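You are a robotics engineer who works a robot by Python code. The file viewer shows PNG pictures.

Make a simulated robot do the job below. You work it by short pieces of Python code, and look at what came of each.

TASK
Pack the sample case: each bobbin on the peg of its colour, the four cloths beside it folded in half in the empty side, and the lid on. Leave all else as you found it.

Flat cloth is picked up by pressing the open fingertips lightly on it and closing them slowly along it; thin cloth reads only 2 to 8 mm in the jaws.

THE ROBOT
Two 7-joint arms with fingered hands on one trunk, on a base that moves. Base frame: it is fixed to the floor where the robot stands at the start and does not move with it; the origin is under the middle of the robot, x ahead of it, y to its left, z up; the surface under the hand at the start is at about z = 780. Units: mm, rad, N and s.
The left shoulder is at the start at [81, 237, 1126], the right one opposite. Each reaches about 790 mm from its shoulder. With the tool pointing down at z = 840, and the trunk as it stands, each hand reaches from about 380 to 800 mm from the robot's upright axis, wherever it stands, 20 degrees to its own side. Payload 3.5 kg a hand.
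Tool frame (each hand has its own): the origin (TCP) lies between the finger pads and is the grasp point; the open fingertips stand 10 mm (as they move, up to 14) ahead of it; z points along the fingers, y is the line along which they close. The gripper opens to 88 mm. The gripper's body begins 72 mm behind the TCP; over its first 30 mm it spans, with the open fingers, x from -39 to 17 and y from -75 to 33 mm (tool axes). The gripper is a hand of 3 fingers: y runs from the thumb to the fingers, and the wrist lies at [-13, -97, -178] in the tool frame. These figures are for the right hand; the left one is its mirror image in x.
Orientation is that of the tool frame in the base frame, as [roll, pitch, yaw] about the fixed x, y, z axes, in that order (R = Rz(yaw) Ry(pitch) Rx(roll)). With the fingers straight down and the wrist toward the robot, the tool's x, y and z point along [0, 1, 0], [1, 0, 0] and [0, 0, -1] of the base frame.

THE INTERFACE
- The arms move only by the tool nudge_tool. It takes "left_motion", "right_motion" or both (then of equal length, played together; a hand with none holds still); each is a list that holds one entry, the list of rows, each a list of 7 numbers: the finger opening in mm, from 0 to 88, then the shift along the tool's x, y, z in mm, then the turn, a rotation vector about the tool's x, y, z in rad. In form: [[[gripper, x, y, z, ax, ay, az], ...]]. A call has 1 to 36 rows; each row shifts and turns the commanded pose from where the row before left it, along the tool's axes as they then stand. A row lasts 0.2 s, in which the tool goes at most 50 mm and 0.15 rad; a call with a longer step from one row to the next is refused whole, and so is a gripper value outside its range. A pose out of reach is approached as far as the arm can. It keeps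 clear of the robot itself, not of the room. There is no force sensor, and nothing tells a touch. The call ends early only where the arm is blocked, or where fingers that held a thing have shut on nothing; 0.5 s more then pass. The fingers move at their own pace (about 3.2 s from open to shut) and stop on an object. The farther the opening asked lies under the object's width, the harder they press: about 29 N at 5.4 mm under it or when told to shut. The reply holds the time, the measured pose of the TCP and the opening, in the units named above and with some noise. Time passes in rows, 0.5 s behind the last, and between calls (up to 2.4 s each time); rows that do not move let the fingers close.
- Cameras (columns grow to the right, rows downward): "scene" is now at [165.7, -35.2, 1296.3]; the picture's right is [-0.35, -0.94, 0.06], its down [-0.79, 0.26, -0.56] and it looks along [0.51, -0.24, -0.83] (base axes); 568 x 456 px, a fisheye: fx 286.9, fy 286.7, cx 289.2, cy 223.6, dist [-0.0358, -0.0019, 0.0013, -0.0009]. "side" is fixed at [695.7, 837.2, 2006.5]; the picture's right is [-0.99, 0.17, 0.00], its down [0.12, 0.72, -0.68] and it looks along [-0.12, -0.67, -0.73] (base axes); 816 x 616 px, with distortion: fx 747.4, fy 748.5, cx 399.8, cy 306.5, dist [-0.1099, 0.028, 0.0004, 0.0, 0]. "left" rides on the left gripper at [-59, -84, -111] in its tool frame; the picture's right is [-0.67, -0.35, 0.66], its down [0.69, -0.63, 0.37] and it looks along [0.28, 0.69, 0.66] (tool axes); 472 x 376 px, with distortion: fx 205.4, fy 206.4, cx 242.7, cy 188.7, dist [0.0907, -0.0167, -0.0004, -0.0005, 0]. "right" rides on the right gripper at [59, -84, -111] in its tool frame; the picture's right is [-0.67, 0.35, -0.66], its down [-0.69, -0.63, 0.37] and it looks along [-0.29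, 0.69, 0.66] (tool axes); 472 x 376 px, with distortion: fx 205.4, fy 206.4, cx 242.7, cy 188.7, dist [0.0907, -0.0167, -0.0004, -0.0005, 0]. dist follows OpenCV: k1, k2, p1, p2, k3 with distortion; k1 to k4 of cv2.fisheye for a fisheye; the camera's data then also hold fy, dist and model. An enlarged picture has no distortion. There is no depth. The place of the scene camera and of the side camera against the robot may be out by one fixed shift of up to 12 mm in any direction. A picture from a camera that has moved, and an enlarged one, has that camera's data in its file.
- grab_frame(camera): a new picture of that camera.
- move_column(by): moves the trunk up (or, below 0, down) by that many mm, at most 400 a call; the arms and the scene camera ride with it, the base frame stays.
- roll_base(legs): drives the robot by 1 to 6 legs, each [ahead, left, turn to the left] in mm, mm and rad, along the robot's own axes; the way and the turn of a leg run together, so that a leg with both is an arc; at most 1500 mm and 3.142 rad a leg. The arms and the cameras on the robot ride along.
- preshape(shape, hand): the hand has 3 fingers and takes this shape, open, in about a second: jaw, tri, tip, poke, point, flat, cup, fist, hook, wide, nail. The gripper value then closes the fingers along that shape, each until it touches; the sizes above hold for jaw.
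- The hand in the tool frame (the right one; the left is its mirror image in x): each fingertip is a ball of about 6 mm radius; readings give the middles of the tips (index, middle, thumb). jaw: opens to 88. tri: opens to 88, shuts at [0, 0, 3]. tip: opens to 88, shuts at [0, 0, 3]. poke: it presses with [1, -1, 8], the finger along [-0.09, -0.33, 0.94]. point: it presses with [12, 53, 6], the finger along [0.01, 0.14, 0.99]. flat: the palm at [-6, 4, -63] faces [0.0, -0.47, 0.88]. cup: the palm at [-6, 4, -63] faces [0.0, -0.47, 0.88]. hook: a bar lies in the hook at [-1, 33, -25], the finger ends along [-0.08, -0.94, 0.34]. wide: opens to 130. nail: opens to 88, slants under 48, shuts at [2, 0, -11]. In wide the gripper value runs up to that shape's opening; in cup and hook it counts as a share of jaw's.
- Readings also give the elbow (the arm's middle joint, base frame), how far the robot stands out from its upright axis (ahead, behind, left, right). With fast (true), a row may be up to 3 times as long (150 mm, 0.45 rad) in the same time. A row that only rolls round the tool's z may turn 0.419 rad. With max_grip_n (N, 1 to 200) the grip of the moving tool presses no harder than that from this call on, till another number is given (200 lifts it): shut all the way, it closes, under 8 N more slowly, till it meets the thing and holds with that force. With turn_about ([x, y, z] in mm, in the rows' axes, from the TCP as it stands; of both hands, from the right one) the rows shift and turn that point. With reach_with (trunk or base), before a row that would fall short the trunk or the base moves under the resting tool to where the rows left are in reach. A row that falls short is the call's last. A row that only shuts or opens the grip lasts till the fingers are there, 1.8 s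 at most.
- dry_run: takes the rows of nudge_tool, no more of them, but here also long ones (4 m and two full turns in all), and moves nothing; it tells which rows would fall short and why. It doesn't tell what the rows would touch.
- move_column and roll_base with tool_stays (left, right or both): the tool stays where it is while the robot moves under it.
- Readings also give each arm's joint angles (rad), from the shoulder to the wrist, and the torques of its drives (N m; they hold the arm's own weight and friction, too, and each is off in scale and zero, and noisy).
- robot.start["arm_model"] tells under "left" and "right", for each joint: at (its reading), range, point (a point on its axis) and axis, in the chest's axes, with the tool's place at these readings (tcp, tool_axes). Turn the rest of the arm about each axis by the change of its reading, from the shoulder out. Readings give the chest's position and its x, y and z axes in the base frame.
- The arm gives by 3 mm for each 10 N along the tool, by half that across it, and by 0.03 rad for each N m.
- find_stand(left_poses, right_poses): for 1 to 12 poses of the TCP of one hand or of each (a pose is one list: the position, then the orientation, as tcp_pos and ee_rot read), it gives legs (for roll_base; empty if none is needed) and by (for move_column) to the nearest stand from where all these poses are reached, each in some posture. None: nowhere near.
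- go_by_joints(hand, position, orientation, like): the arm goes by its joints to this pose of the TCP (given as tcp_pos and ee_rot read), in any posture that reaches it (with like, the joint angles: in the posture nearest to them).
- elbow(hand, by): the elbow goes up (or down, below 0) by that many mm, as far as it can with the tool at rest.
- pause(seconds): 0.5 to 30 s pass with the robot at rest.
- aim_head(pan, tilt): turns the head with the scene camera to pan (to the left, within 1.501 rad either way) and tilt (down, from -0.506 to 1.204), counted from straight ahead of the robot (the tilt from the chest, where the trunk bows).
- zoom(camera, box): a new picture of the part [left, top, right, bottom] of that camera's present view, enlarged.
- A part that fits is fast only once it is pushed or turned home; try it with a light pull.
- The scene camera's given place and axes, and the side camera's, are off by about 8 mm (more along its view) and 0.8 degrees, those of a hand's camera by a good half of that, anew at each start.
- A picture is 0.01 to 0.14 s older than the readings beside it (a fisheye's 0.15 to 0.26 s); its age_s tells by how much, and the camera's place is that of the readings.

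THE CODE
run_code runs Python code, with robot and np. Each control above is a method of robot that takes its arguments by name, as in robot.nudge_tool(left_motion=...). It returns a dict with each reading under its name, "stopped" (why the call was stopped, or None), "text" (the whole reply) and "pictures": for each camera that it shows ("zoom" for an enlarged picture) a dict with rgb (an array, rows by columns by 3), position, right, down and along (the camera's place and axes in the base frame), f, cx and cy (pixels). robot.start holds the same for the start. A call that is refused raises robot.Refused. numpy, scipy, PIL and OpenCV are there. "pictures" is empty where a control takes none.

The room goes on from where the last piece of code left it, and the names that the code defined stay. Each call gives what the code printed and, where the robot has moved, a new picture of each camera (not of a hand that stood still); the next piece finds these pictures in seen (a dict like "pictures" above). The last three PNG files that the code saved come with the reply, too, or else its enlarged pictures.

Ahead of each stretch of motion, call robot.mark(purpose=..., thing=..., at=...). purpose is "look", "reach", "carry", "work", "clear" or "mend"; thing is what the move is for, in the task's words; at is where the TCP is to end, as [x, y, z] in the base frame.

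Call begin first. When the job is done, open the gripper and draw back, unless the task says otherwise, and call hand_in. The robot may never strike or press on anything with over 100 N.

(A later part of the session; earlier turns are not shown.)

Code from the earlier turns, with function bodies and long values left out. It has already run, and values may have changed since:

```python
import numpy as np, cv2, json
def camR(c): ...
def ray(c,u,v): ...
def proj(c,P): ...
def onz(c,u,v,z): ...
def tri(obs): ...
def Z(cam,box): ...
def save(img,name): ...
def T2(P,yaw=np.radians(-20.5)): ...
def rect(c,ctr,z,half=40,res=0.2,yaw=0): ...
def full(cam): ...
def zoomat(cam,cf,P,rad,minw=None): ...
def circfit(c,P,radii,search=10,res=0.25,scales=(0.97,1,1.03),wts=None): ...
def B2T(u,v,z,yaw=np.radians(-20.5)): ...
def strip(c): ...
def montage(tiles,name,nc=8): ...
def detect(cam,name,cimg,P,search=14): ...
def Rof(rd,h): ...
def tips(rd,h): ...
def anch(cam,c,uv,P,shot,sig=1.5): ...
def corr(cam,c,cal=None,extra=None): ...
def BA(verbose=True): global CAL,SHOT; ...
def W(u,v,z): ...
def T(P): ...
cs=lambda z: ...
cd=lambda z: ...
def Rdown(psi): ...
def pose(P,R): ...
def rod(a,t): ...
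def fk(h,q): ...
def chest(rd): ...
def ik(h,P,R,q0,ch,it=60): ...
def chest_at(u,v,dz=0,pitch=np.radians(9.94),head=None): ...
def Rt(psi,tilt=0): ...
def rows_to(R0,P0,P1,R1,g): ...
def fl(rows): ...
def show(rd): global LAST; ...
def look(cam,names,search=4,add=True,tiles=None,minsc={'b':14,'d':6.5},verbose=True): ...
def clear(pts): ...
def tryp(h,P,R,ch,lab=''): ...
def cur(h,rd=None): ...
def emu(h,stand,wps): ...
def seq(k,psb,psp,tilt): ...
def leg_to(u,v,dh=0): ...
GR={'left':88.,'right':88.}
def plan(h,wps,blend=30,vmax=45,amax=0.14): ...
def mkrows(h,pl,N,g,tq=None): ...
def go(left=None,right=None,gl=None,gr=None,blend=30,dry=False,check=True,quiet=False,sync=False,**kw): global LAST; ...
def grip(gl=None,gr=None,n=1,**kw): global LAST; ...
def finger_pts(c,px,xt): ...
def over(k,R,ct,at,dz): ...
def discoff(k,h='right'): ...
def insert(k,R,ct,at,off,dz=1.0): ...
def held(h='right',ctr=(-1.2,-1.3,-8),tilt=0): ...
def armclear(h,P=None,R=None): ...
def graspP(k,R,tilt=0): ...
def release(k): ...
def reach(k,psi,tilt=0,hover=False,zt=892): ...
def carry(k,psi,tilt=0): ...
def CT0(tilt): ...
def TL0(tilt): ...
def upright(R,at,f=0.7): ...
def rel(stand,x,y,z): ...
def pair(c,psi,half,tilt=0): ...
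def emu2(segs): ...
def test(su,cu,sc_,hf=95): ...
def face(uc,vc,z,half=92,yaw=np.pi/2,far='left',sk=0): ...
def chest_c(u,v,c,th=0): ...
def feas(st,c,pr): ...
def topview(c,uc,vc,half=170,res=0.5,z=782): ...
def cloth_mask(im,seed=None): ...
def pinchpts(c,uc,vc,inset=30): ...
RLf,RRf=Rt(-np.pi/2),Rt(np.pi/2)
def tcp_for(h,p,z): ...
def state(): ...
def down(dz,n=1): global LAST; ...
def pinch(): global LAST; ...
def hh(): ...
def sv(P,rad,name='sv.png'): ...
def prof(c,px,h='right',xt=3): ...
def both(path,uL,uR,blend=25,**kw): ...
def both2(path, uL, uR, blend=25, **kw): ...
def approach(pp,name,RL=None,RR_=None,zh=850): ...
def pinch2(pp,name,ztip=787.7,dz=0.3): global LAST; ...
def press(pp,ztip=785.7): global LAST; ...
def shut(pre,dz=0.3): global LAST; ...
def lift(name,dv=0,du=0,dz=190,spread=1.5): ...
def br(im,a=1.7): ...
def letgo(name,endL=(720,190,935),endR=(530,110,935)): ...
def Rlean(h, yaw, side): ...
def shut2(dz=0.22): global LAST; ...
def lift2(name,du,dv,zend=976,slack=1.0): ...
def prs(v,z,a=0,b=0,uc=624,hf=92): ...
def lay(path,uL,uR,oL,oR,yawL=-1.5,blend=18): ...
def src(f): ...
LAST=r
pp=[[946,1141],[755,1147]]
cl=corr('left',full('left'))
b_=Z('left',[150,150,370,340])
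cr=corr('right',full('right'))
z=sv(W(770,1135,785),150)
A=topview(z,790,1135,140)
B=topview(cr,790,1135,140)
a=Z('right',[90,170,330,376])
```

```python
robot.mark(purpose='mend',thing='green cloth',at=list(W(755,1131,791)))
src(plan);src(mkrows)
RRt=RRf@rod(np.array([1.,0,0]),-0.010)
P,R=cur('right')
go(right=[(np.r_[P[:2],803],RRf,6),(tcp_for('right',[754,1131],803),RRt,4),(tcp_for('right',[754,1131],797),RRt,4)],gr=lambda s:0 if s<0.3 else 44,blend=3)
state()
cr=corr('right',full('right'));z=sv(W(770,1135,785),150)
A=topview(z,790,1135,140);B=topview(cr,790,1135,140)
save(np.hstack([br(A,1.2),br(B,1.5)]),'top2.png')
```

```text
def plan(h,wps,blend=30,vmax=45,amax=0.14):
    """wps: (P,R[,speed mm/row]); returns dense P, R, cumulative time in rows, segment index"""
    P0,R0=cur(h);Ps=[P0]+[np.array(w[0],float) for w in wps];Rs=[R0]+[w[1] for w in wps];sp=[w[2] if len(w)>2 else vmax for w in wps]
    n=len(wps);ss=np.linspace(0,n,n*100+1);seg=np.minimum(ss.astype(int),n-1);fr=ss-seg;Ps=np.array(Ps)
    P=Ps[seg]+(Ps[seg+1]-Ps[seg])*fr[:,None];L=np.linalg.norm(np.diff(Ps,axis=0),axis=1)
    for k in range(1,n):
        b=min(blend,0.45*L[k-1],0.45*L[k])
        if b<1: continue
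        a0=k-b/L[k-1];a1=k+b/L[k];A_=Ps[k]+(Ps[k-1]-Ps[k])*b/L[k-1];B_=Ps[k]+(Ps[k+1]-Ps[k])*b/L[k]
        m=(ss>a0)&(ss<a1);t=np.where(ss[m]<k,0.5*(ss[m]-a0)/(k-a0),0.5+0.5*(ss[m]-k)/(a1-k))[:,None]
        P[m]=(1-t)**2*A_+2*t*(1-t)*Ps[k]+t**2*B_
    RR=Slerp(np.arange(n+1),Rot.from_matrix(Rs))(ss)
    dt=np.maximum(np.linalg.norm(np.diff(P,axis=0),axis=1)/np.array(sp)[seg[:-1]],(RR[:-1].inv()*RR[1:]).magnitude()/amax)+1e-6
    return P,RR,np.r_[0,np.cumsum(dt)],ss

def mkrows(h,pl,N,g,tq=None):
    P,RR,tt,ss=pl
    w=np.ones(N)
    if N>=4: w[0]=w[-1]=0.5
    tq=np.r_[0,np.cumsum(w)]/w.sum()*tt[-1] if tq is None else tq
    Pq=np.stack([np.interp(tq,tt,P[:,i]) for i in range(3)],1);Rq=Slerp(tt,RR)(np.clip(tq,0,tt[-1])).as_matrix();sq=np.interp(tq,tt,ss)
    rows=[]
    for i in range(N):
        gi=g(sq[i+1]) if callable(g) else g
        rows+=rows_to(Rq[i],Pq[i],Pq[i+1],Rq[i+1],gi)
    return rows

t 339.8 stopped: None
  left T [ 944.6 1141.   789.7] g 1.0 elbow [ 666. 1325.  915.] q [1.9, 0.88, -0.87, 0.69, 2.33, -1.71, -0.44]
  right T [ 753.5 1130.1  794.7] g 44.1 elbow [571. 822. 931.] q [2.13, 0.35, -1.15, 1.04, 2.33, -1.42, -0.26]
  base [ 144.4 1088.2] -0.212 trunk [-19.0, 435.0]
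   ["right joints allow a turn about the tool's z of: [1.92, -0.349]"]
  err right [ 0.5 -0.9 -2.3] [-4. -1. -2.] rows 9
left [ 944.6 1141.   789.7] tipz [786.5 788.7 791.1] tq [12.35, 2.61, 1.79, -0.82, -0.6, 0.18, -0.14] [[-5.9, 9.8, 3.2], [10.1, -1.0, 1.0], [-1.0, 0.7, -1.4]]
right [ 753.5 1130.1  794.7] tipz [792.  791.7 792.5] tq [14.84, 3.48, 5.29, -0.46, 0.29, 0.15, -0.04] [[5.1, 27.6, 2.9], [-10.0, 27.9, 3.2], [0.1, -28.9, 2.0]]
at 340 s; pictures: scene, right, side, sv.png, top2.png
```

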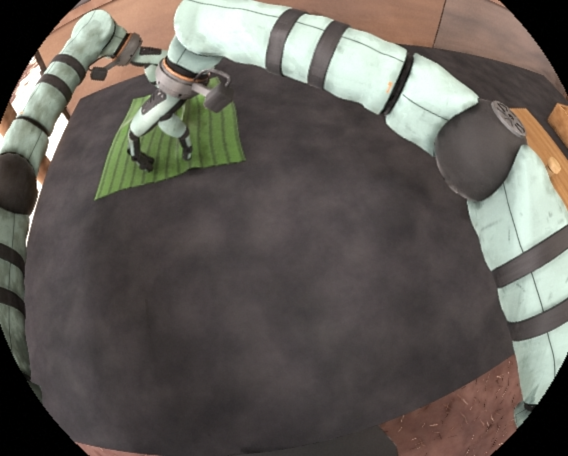

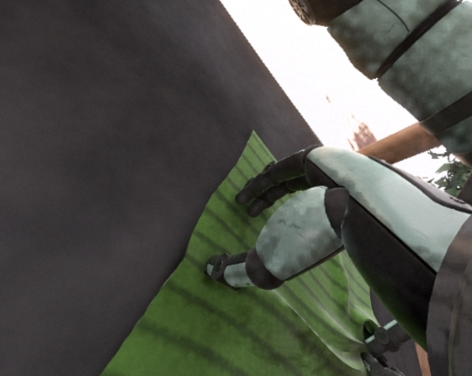

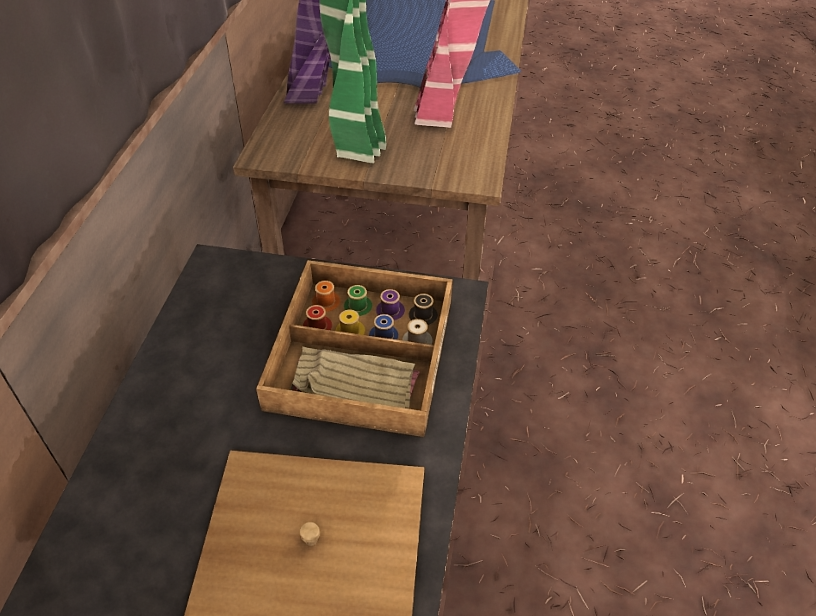

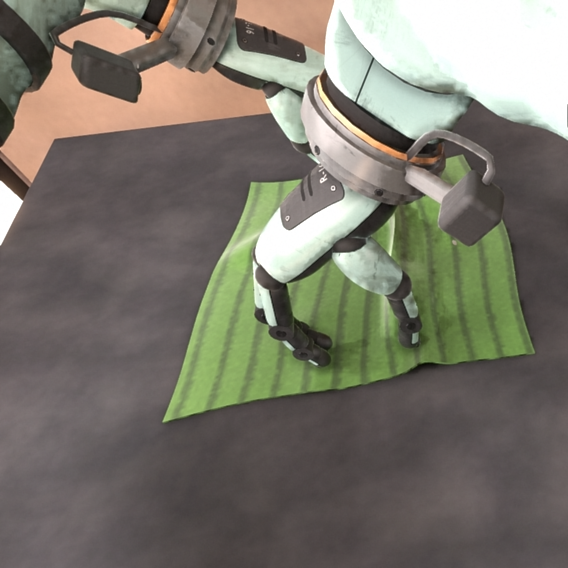

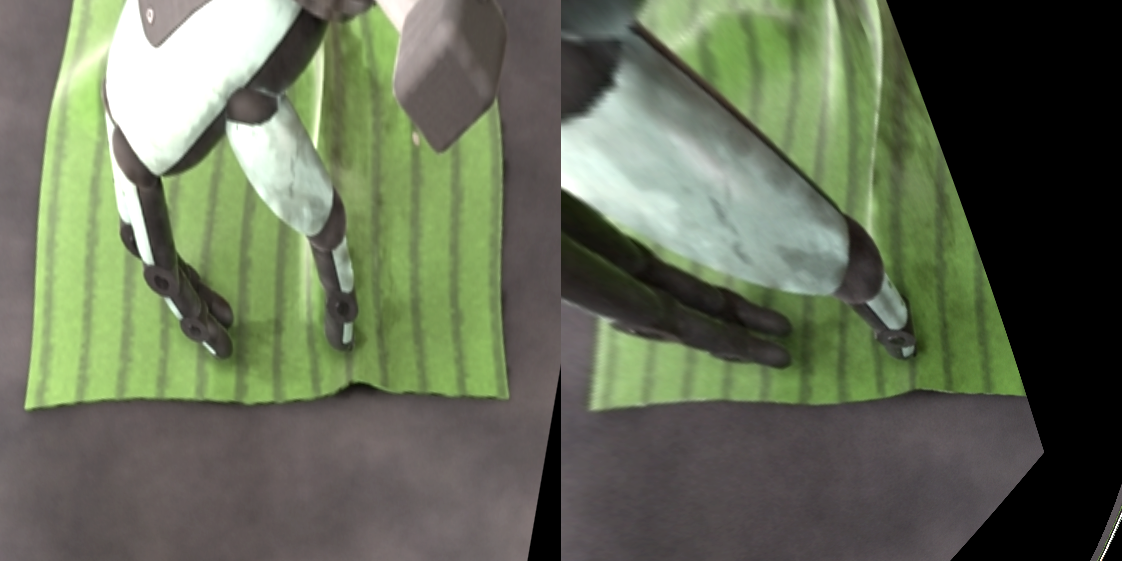

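```python
robot.mark(purpose='reach',thing='green cloth',at=list(W(755,1134,790)))
P,R=cur('right');t=tcp_for('right',[755,1134],0)-P;t[2]=785.0-tips(LAST,'right')[:,2].mean();d=R.T@t
LAST=robot.nudge_tool(right_motion=fl([[44,d[0],d[1],d[2]*0.45,-0.014,0,0],[44,0,0,d[2]*0.55,0,0,0]]));state()
R=cur('right')[1];dn=R.T@np.array([0,0,-1.])
LAST=robot.nudge_tool(right_motion=fl([[0,*(dn*0.27),0,0,0]]*9),max_grip_n=200);GR['right']=0
print(LAST['clock'],LAST['stopped'],LAST['left_grip_width'],LAST['right_grip_width']);state()
z=sv(W(800,1140,790),110)
a=Z('right',[130,150,350,340]);b_=Z('left',[150,150,370,340]);c_=Z('right',[330,290,430,376])
save(np.hstack([br(a['rgb'],1.5),br(b_['rgb'],1.5),br(cv2.resize(c_['rgb'],(a['rgb'].shape[1],a['rgb'].shape[0])),1.8)]),'hh.png')
```

```text
left [ 944.4 1140.9  789.8] tipz [786.6 788.8 791.2] tq [12.74, 2.49, 1.65, -0.65, -0.35, 0.05, -0.17] [[-5.9, 9.8, 3.2], [10.1, -1.0, 1.0], [-1.0, 0.7, -1.4]]
right [ 753.3 1134.9  790.5] tipz [788.2 787.8 787.8] tq [12.6, 2.32, 2.94, -0.41, 0.11, -0.21, -0.05] [[5.1, 27.6, 2.9], [-10.0, 27.9, 3.2], [-1.0, -29.9, 2.1]]
344.4 None 0.7 0.0
left [ 944.2 1139.8  789.8] tipz [786.5 788.8 790.7] tq [12.99, 2.06, 2.04, 0.7, -0.09, 0.18, -0.1] [[-5.2, 9.5, 3.3], [10.1, -1.0, 1.0], [-0.3, 1.8, -0.9]]
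right [ 753.4 1132.2  789.9] tipz [787.5 787.8 788.4] tq [10.38, 0.12, 2.2, 0.41, -0.09, 0.56, -0.12] [[5.4, -1.6, 2.4], [-8.7, -5.3, 2.0], [-0.5, -1.1, 1.5]]
at 348 s; pictures: scene, right, side, sv.png, hh.png
```

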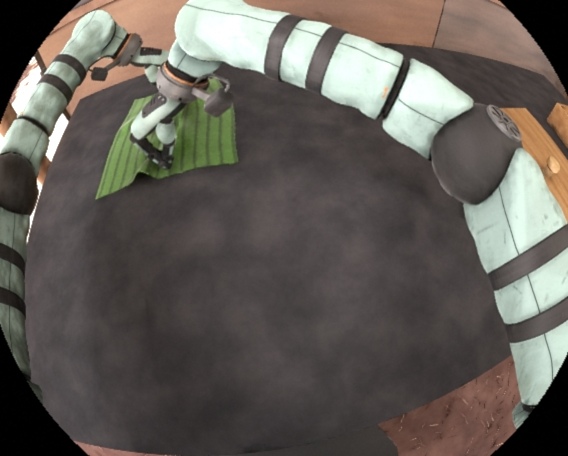

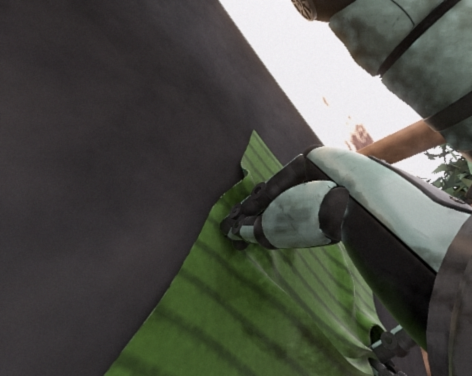

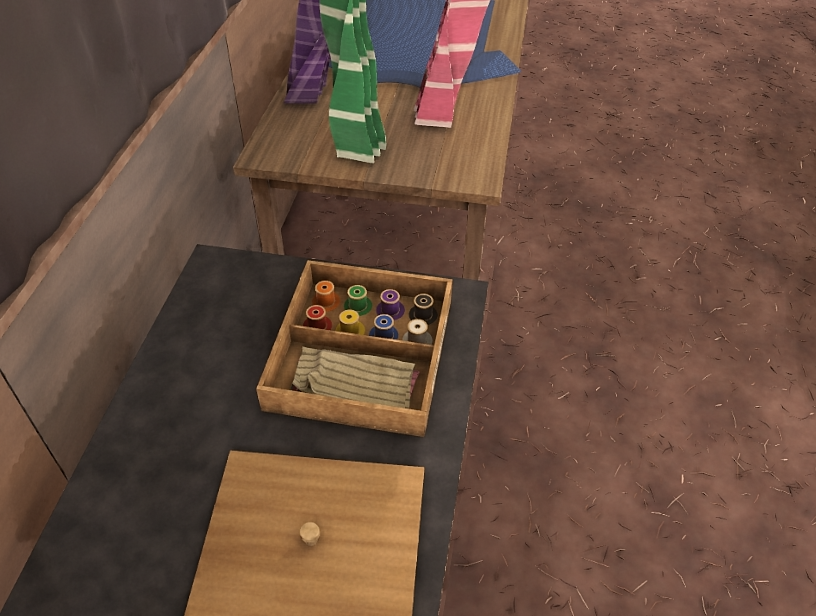

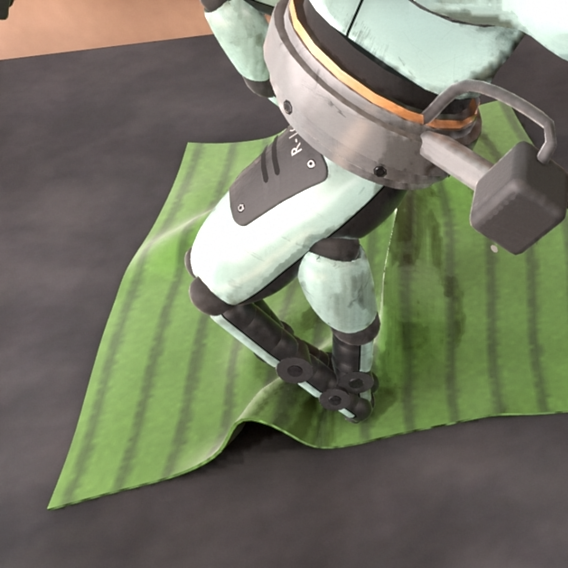

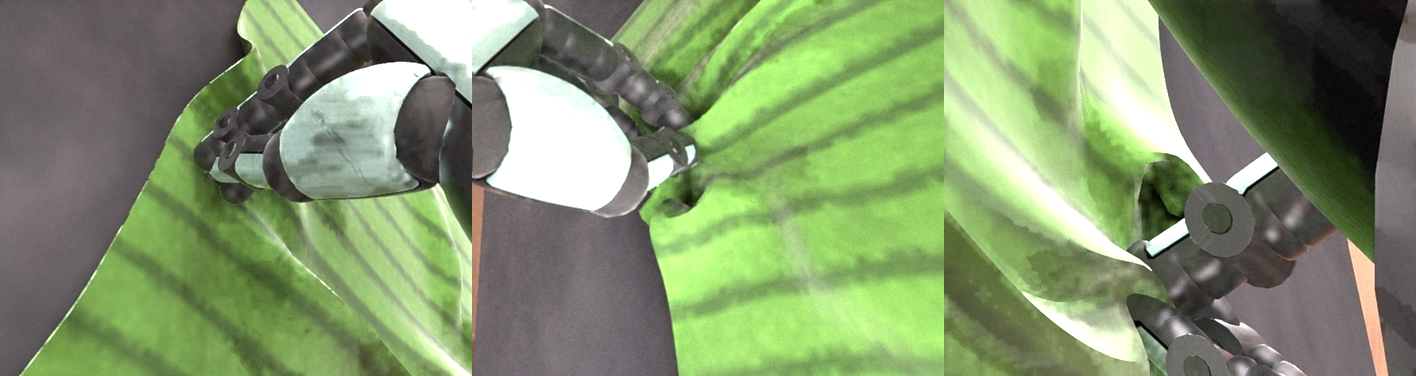

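```python
cr=corr('right',full('right'));z=sv(W(770,1150,785),150)
A=topview(z,790,1150,140);B=topview(cr,790,1150,140)
save(np.hstack([br(A,1.2),br(B,1.5)]),'top2.png')
z2=sv(W(740,1165,790),60,'sv2.png')
```

```text
at 352 s; pictures: sv.png, top2.png, sv2.png
```

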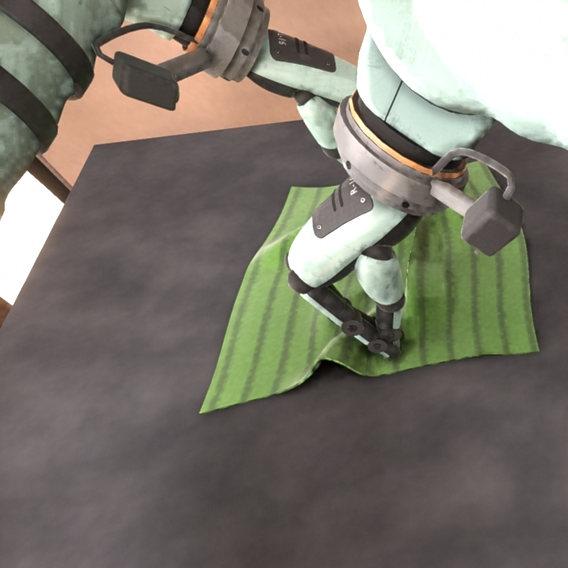

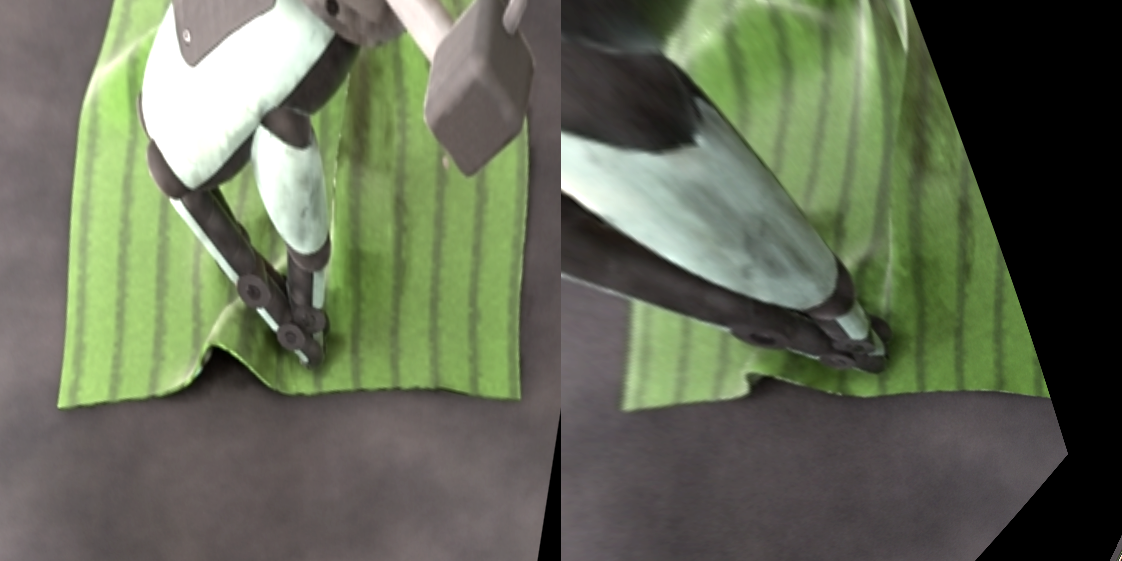

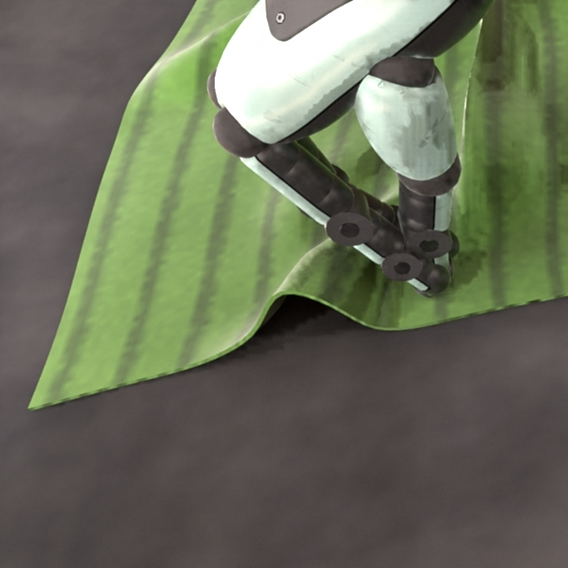

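```python
robot.mark(purpose='mend',thing='green cloth',at=list(W(753,1150,791)))
P,R=cur('right');RRt=RRf@rod(np.array([1.,0,0]),-0.014)
go(right=[(np.r_[P[:2],813],R,8),(tcp_for('right',[753,1151],813),RRt,4),(tcp_for('right',[753,1151],810),RRt,2)],gr=lambda s:0 if s<0.6 else 54,blend=4)
state()
cr=corr('right',full('right'));z=sv(W(770,1150,785),150)
A=topview(z,790,1150,140);B=topview(cr,790,1150,140)
save(np.hstack([br(A,1.2),br(B,1.5)]),'top2.png')
z2=sv(W(740,1165,790),60,'sv2.png')
```

```text
t 355.6 stopped: None
  left T [ 945.  1139.9  790. ] g 0.0 elbow [ 666. 1325.  915.] q [1.9, 0.88, -0.87, 0.69, 2.33, -1.71, -0.44]
  right T [ 752.9 1153.3  804.9] g 53.9 elbow [570. 845. 936.] q [2.16, 0.28, -1.13, 0.96, 2.34, -1.44, -0.26]
  base [ 144.4 1088.2] -0.212 trunk [-19.0, 435.0]
   ["right joints allow a turn about the tool's z of: [1.745, -0.175]"]
  err right [ 0.9  2.3 -5.1] [ 3. -3.  5.] rows 10
left [ 945.  1139.9  790. ] tipz [787.4 790.1 791.8] tq [11.66, 3.31, 1.08, -0.81, -0.59, -0.36, -0.13] [[-6.8, 10.7, 2.7], [8.8, -3.4, -0.1], [-3.2, 2.8, -1.8]]
right [ 752.9 1153.3  804.9] tipz [801.1 801.9 802.8] tq [14.7, 3.64, 4.92, -0.5, 0.26, 0.19, -0.07] [[4.8, 31.7, 4.3], [-9.2, 33.2, 3.6], [0.4, -34.1, 1.5]]
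at 356 s; pictures: scene, right, side, sv.png, top2.png, sv2.png
```

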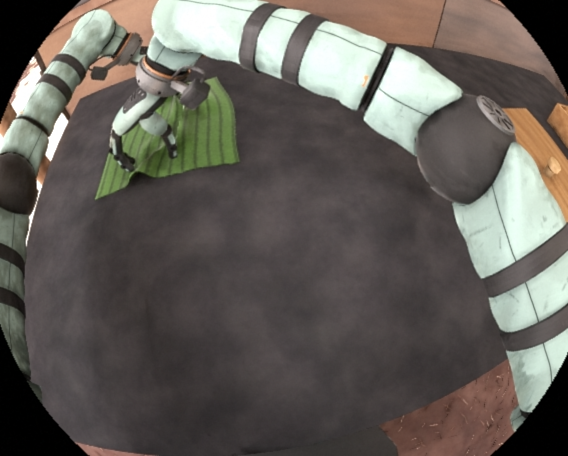

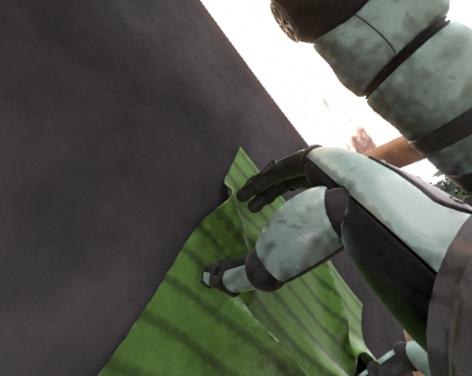

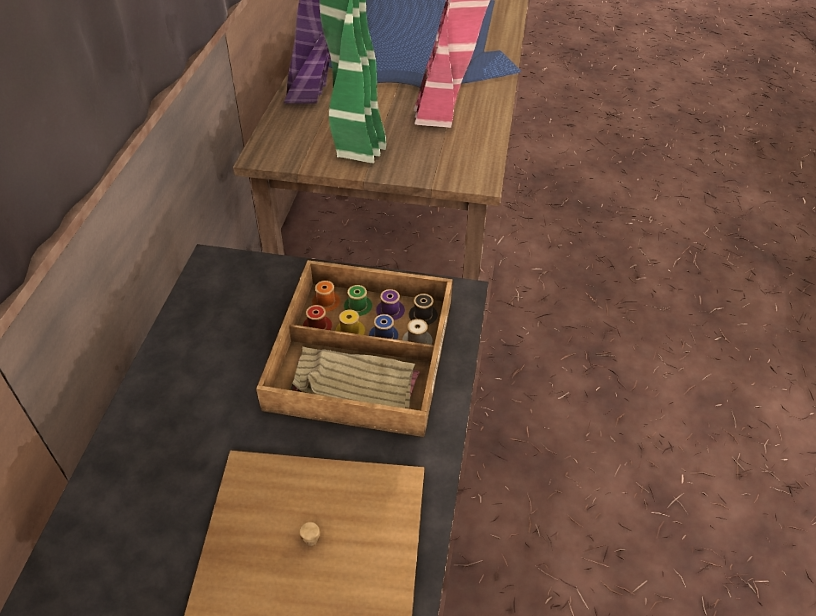

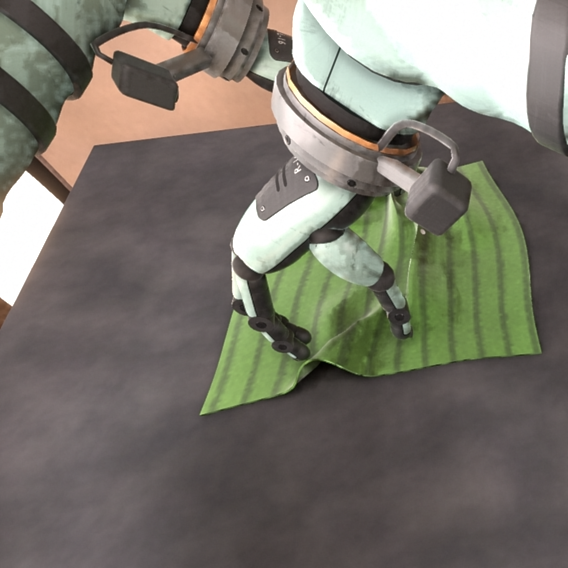

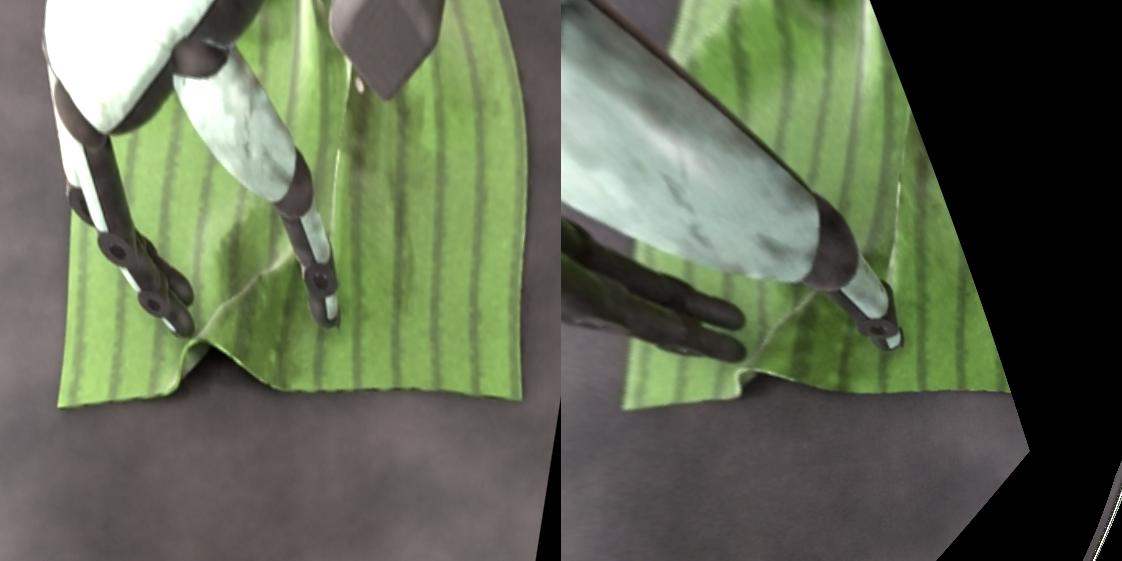

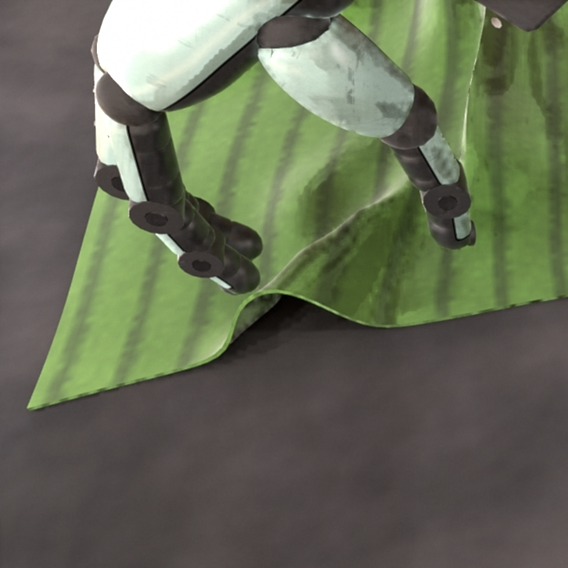

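```python
robot.mark(purpose='reach',thing='green cloth',at=list(W(755,1147,790)))
P,R=cur('right');t=tcp_for('right',[755,1147],0)-P;t[2]=785.3-tips(LAST,'right')[:,2].mean();d=R.T@t
LAST=robot.nudge_tool(right_motion=fl([[54,d[0]*.3,d[1]*.3,d[2]*0.35,-0.007,0,0],[54,d[0]*.4,d[1]*.4,d[2]*0.4,-0.006,0,0],[54,d[0]*.3,d[1]*.3,d[2]*0.25,0,0,0]]));state()
R=cur('right')[1];dn=R.T@np.array([0,0,-1.])
LAST=robot.nudge_tool(right_motion=fl([[0,*(dn*0.22),0,0,0]]*11),max_grip_n=200);GR['right']=0
print(LAST['clock'],LAST['stopped'],LAST['left_grip_width'],LAST['right_grip_width']);state()
z=sv(W(800,1140,790),110)
a=Z('right',[130,150,350,340]);b_=Z('left',[150,150,370,340]);c_=Z('right',[330,290,430,376])
save(np.hstack([br(a['rgb'],1.5),br(b_['rgb'],1.5),br(cv2.resize(c_['rgb'],(a['rgb'].shape[1],a['rgb'].shape[0])),1.8)]),'hh.png')
```

```text
left [ 944.8 1139.9  790. ] tipz [787.4 790.1 791.8] tq [12.15, 2.66, 1.33, -0.53, -0.59, -0.48, -0.18] [[-6.8, 10.7, 2.7], [8.8, -3.4, -0.1], [-3.2, 2.8, -1.8]]
right [ 753.5 1147.7  790.8] tipz [787.3 788.  787.9] tq [12.43, 3.4, 2.71, -0.66, -0.1, -0.43, -0.14] [[4.8, 31.7, 4.3], [-9.2, 33.2, 3.6], [-0.4, -32.8, 2.1]]
361.5 None 0.0 0.0
left [ 944.8 1139.8  790.1] tipz [787.5 790.2 791.9] tq [11.51, 2.42, 1.36, -0.6, -0.37, -0.24, -0.2] [[-6.8, 10.7, 2.7], [8.8, -3.4, -0.1], [-3.2, 2.8, -1.8]]
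right [ 753.8 1146.5  788.3] tipz [788.6 787.4 787.8] tq [13.31, 2.28, 3.66, 0.04, 0.24, 0.14, -0.04] [[4.4, -8.4, -0.5], [-9.0, -6.2, 0.8], [-1.1, -8.2, 0.3]]
at 362 s; pictures: scene, right, side, sv.png, hh.png
```

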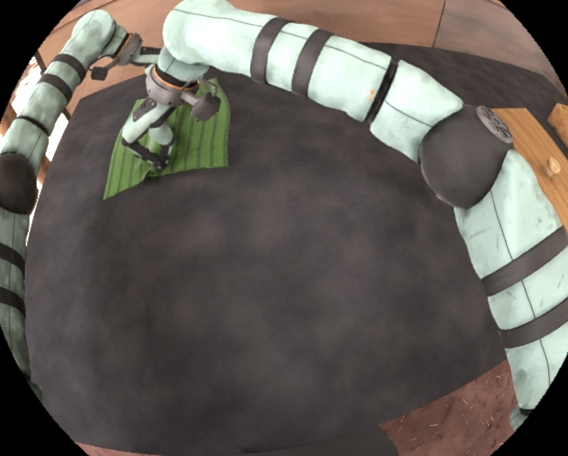

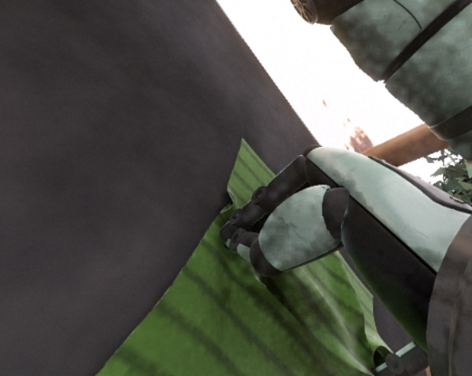

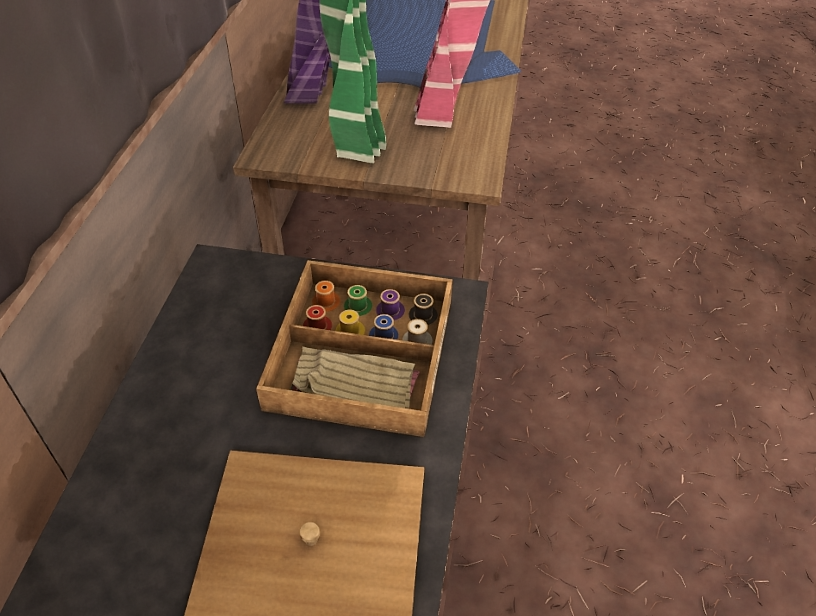

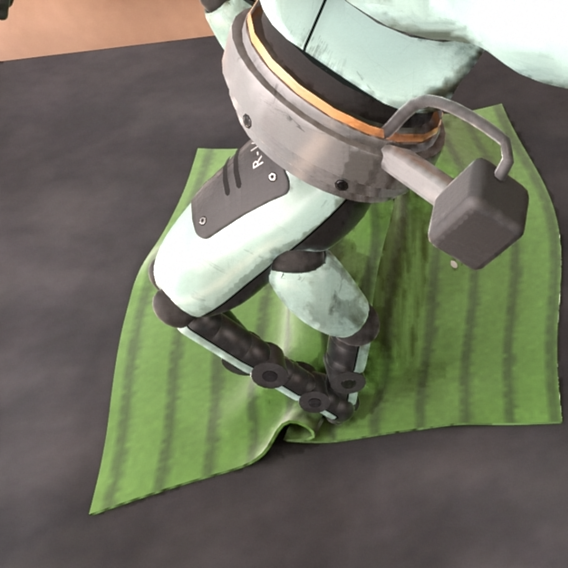

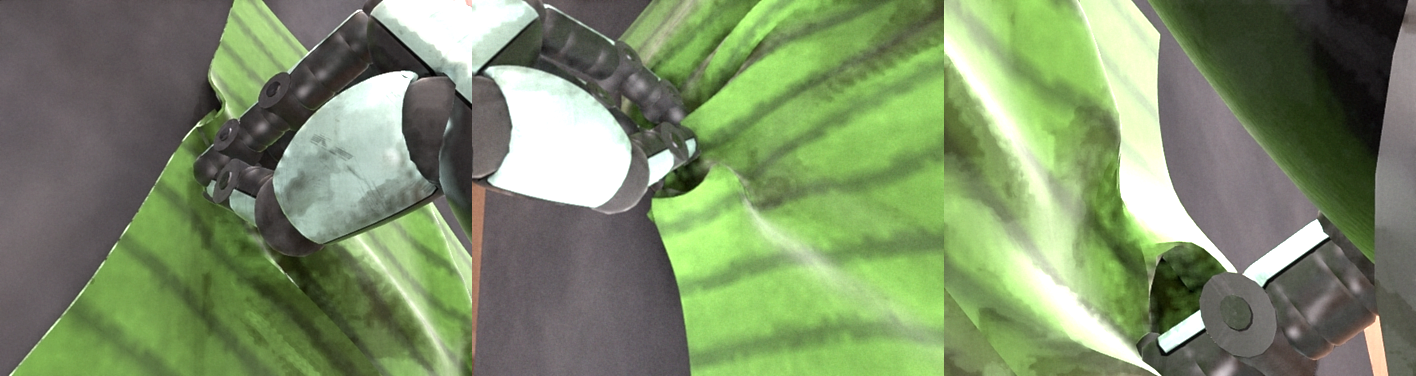

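```python
cr=corr('right',full('right'));cl=corr('left',full('left'));z=sv(W(830,1150,785),190)
A=topview(z,850,1150,150);B=topview(cr,850,1150,150);C=topview(cl,850,1150,150)
save(np.hstack([br(A,1.2),br(B,1.5),br(C,1.5)]),'top2.png')
b_=Z('left',[205,180,305,280]);c_=Z('right',[185,175,285,275])
save(np.hstack([br(b_['rgb'],1.8),br(c_['rgb'],1.8)]),'hh.png')
```

```text
at 362 s; pictures: sv.png, top2.png, hh.png
```

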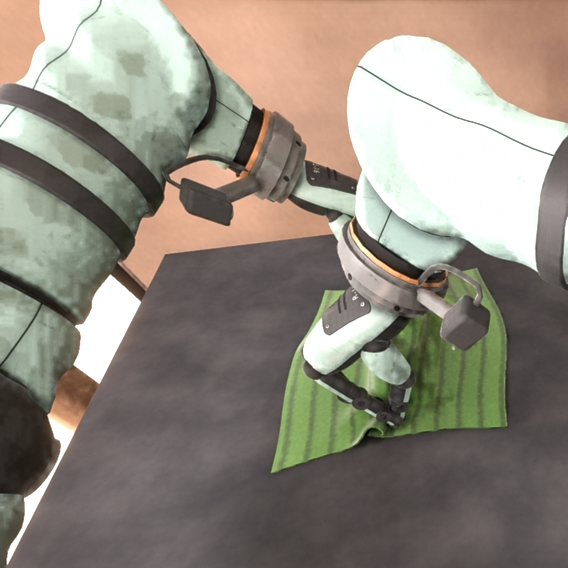

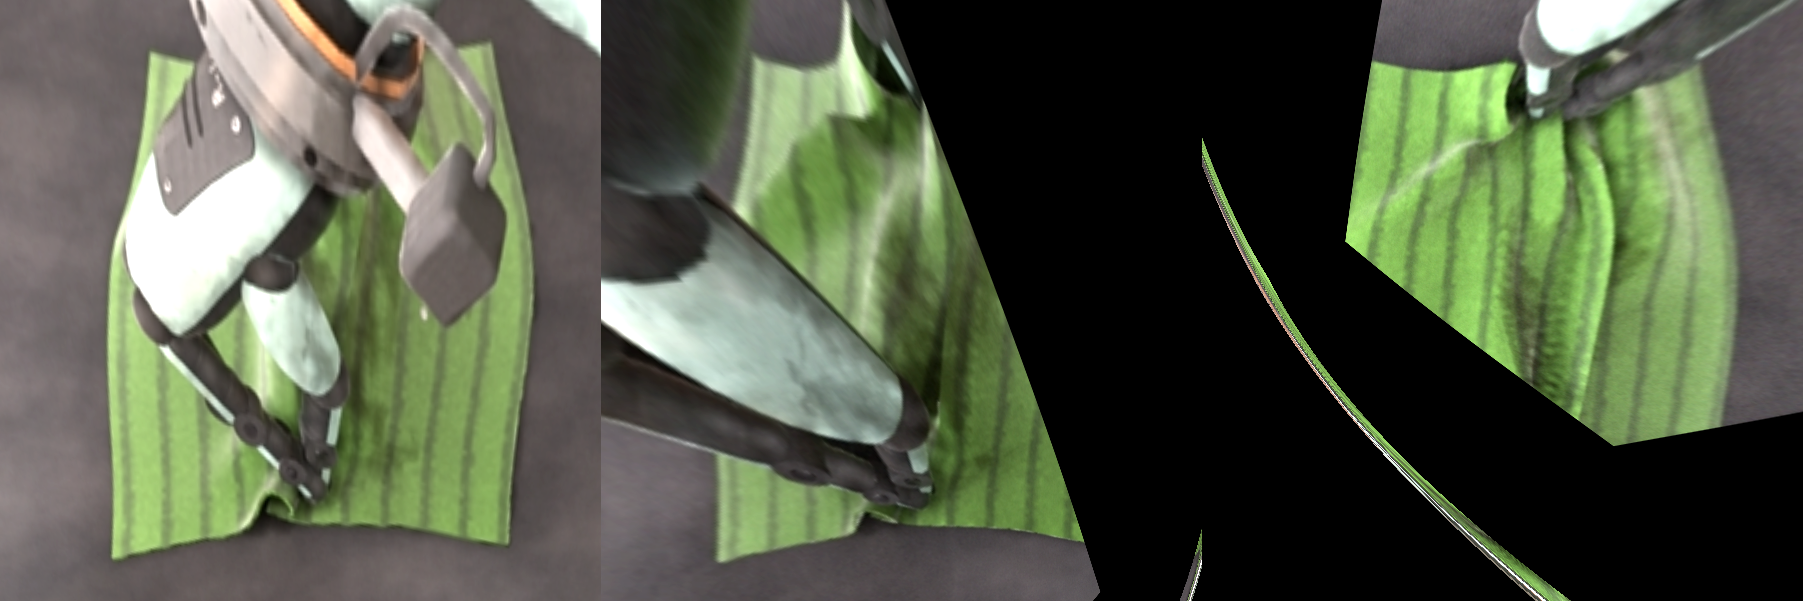

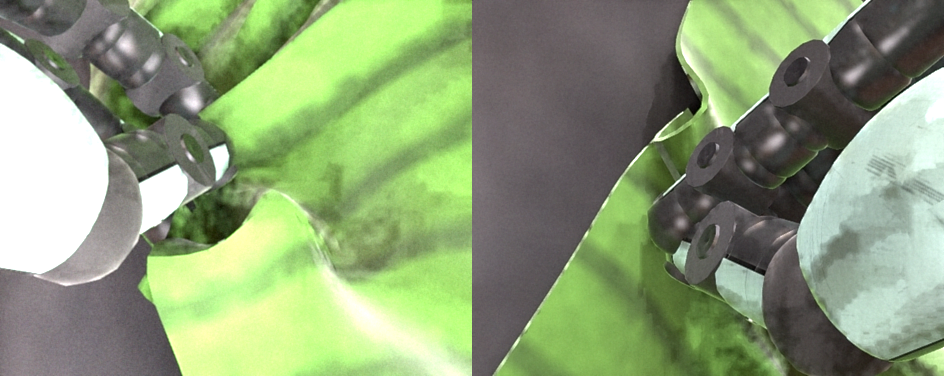

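```python
robot.mark(purpose='mend',thing='green cloth',at=list(W(757,1150,815)))
P,R=cur('right');PL,RL=cur('left');RRt=RRf@rod(np.array([1.,0,0]),-0.02)
go(right=[(np.r_[P[:2],818],R,7),(tcp_for('right',[756,1153],824),RRt,2)],left=[(np.r_[PL[:2],806],RL,4)],gr=lambda s:0 if s<0.7 else 50,blend=4)
state()
cr=corr('right',full('right'));cl=corr('left',full('left'));z=sv(W(810,1150,785),150)
A=topview(z,850,1150,150);B=topview(cr,850,1150,150);C=topview(cl,850,1150,150)
save(np.hstack([br(A,1.2),br(B,1.5),br(C,1.5)]),'top2.png')
b_=Z('left',[170,150,370,350]);c_=Z('right',[130,176,330,376])
save(np.hstack([br(b_['rgb'],1.6),br(c_['rgb'],1.6)]),'hh.png')
```

```text
t 364.6 stopped: None
  left T [ 945.4 1139.8  803. ] g 0.0 elbow [ 667. 1322.  923.] q [1.93, 0.88, -0.87, 0.68, 2.33, -1.74, -0.41]
  right T [ 755.6 1153.2  821.3] g 49.7 elbow [569. 847. 943.] q [2.18, 0.28, -1.1, 0.94, 2.35, -1.48, -0.25]
  base [ 144.4 1088.2] -0.212 trunk [-19.0, 435.0]
   ["left joints allow a turn about the tool's z of: [0.0, -2.443]", "right joints allow a turn about the tool's z of: [1.745, -0.175]"]
  err left [ 0.5 -0.  -3. ] [ 4. -1.  0.] rows 10
  err right [ 0.6  0.2 -2.7] [ 4. -2. -2.] rows 10
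left [ 945.4 1139.8  803. ] tipz [800.3 803.1 803.6] tq [16.11, 3.61, 3.46, 0.69, 0.21, 0.43, -0.13] [[-6.8, 10.7, 2.7], [8.8, -3.4, -0.1], [-3.2, 3.9, -0.6]]
right [ 755.6 1153.2  821.3] tipz [819.4 818.9 817.5] tq [14.81, 3.86, 5.0, -0.73, 0.32, 0.17, -0.06] [[5.7, 31.9, 2.7], [-8.8, 31.5, 3.2], [-0.3, -31.2, 3.0]]
at 365 s; pictures: scene, right, left, side, sv.png, top2.png, hh.png
```

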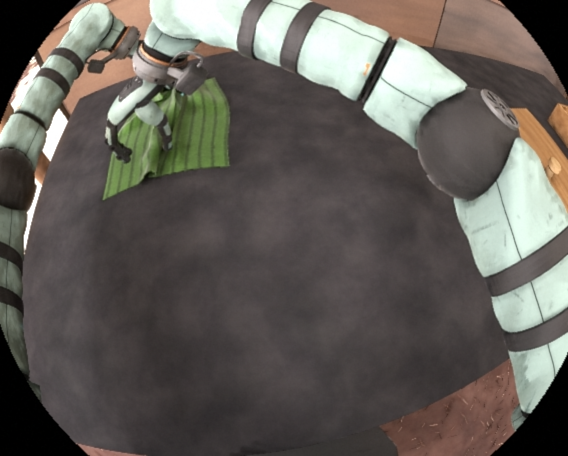

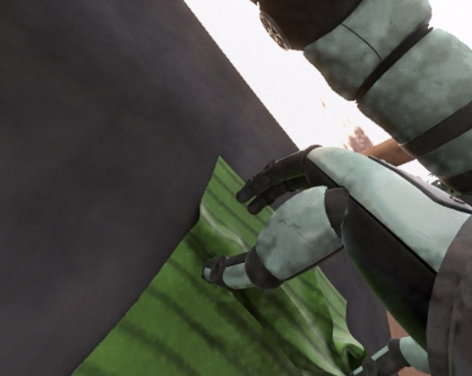

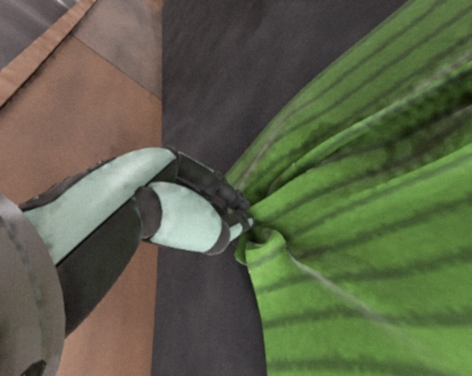

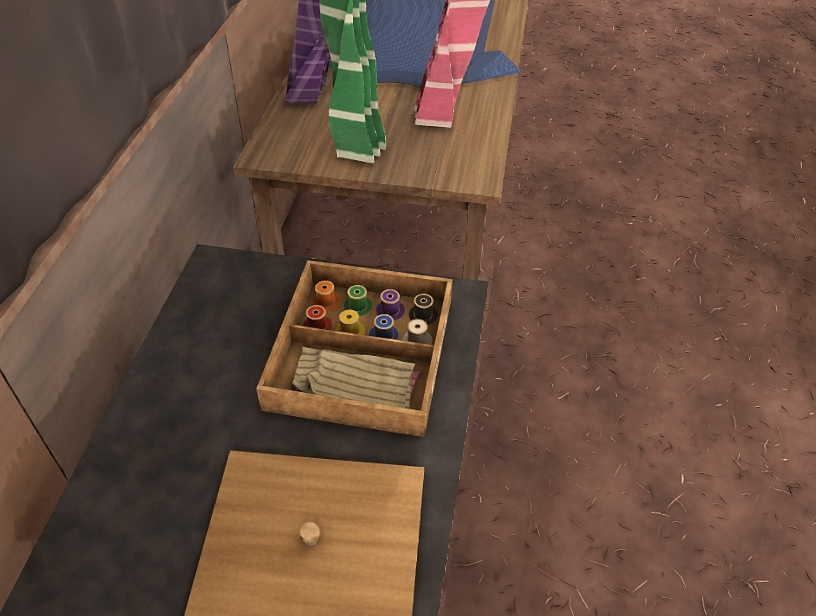

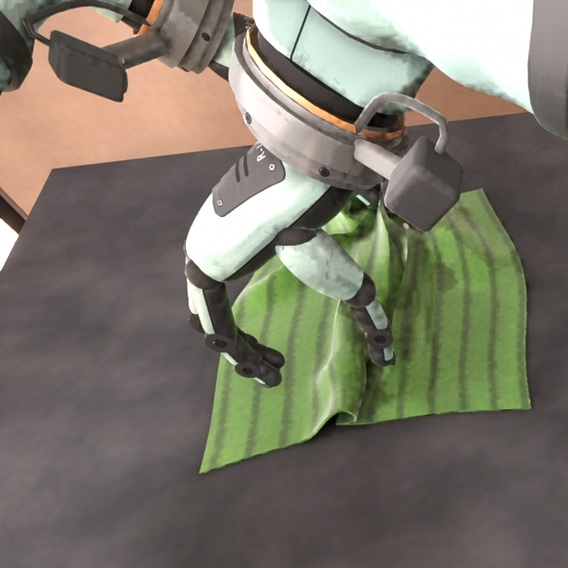

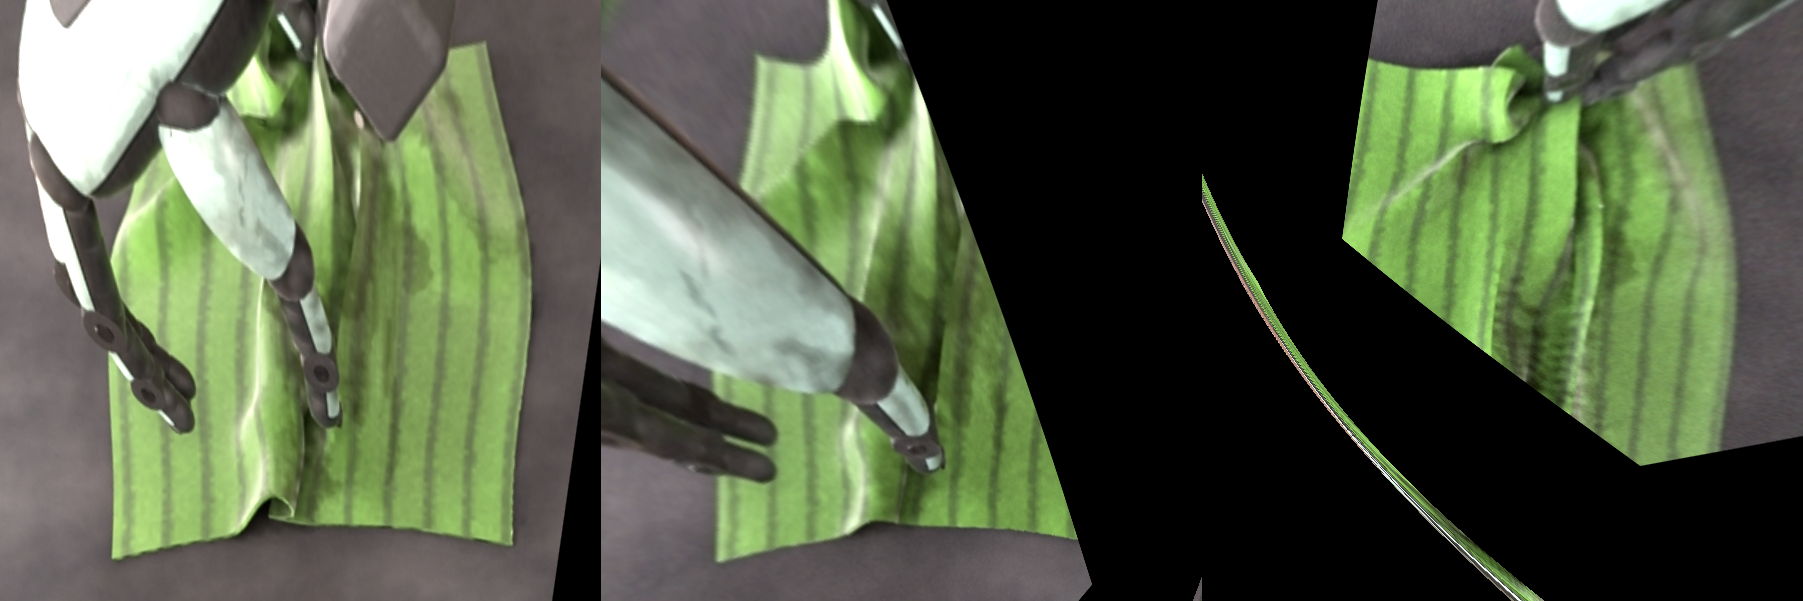

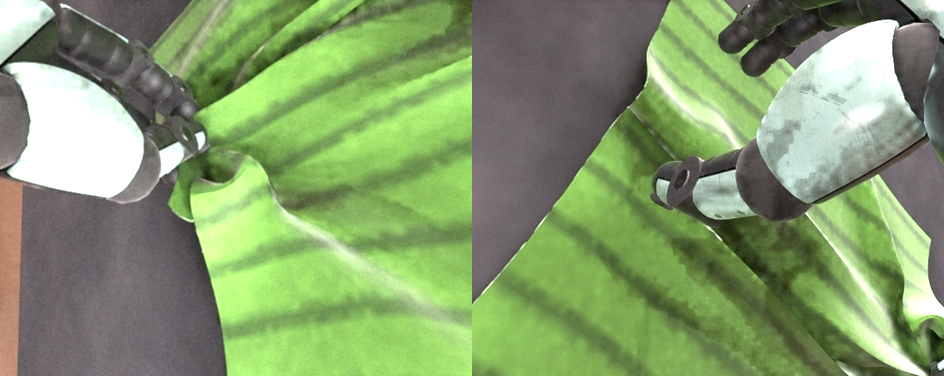

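```python
robot.mark(purpose='reach',thing='green cloth',at=list(W(766,1164,790)))
P,R=cur('right');t=tcp_for('right',[766,1142.5],0)-P;t[2]=785.4-tips(LAST,'right')[2,2];d=R.T@t
LAST=robot.nudge_tool(right_motion=fl([[50,d[0]*.45,d[1]*.45,d[2]*0.25,0,0,0],[50,d[0]*.45,d[1]*.45,d[2]*0.35,0,0,0],[50,d[0]*.1,d[1]*.1,d[2]*0.28,0,0,0],[50,0,0,d[2]*0.12,0,0,0]]));state()
z=sv(W(760,1150,790),70,'sv2.png')
a=Z('right',[130,150,350,340]);save(br(a['rgb'],1.5),'hh.png')
```

```text
left [ 944.9 1139.9  803.4] tipz [800.7 803.5 804. ] tq [16.31, 2.85, 3.46, 0.72, 0.21, 0.4, -0.12] [[-6.8, 10.7, 2.7], [8.8, -3.4, -0.1], [-3.2, 3.9, -0.6]]
right [ 764.2 1143.1  791.1] tipz [789.1 788.6 787.4] tq [13.38, 3.21, 3.41, -0.63, 0.06, -0.14, -0.1] [[5.7, 31.9, 2.7], [-8.8, 31.5, 3.2], [-0.3, -31.2, 3.0]]
at 366 s; pictures: scene, right, side, sv2.png, hh.png
```

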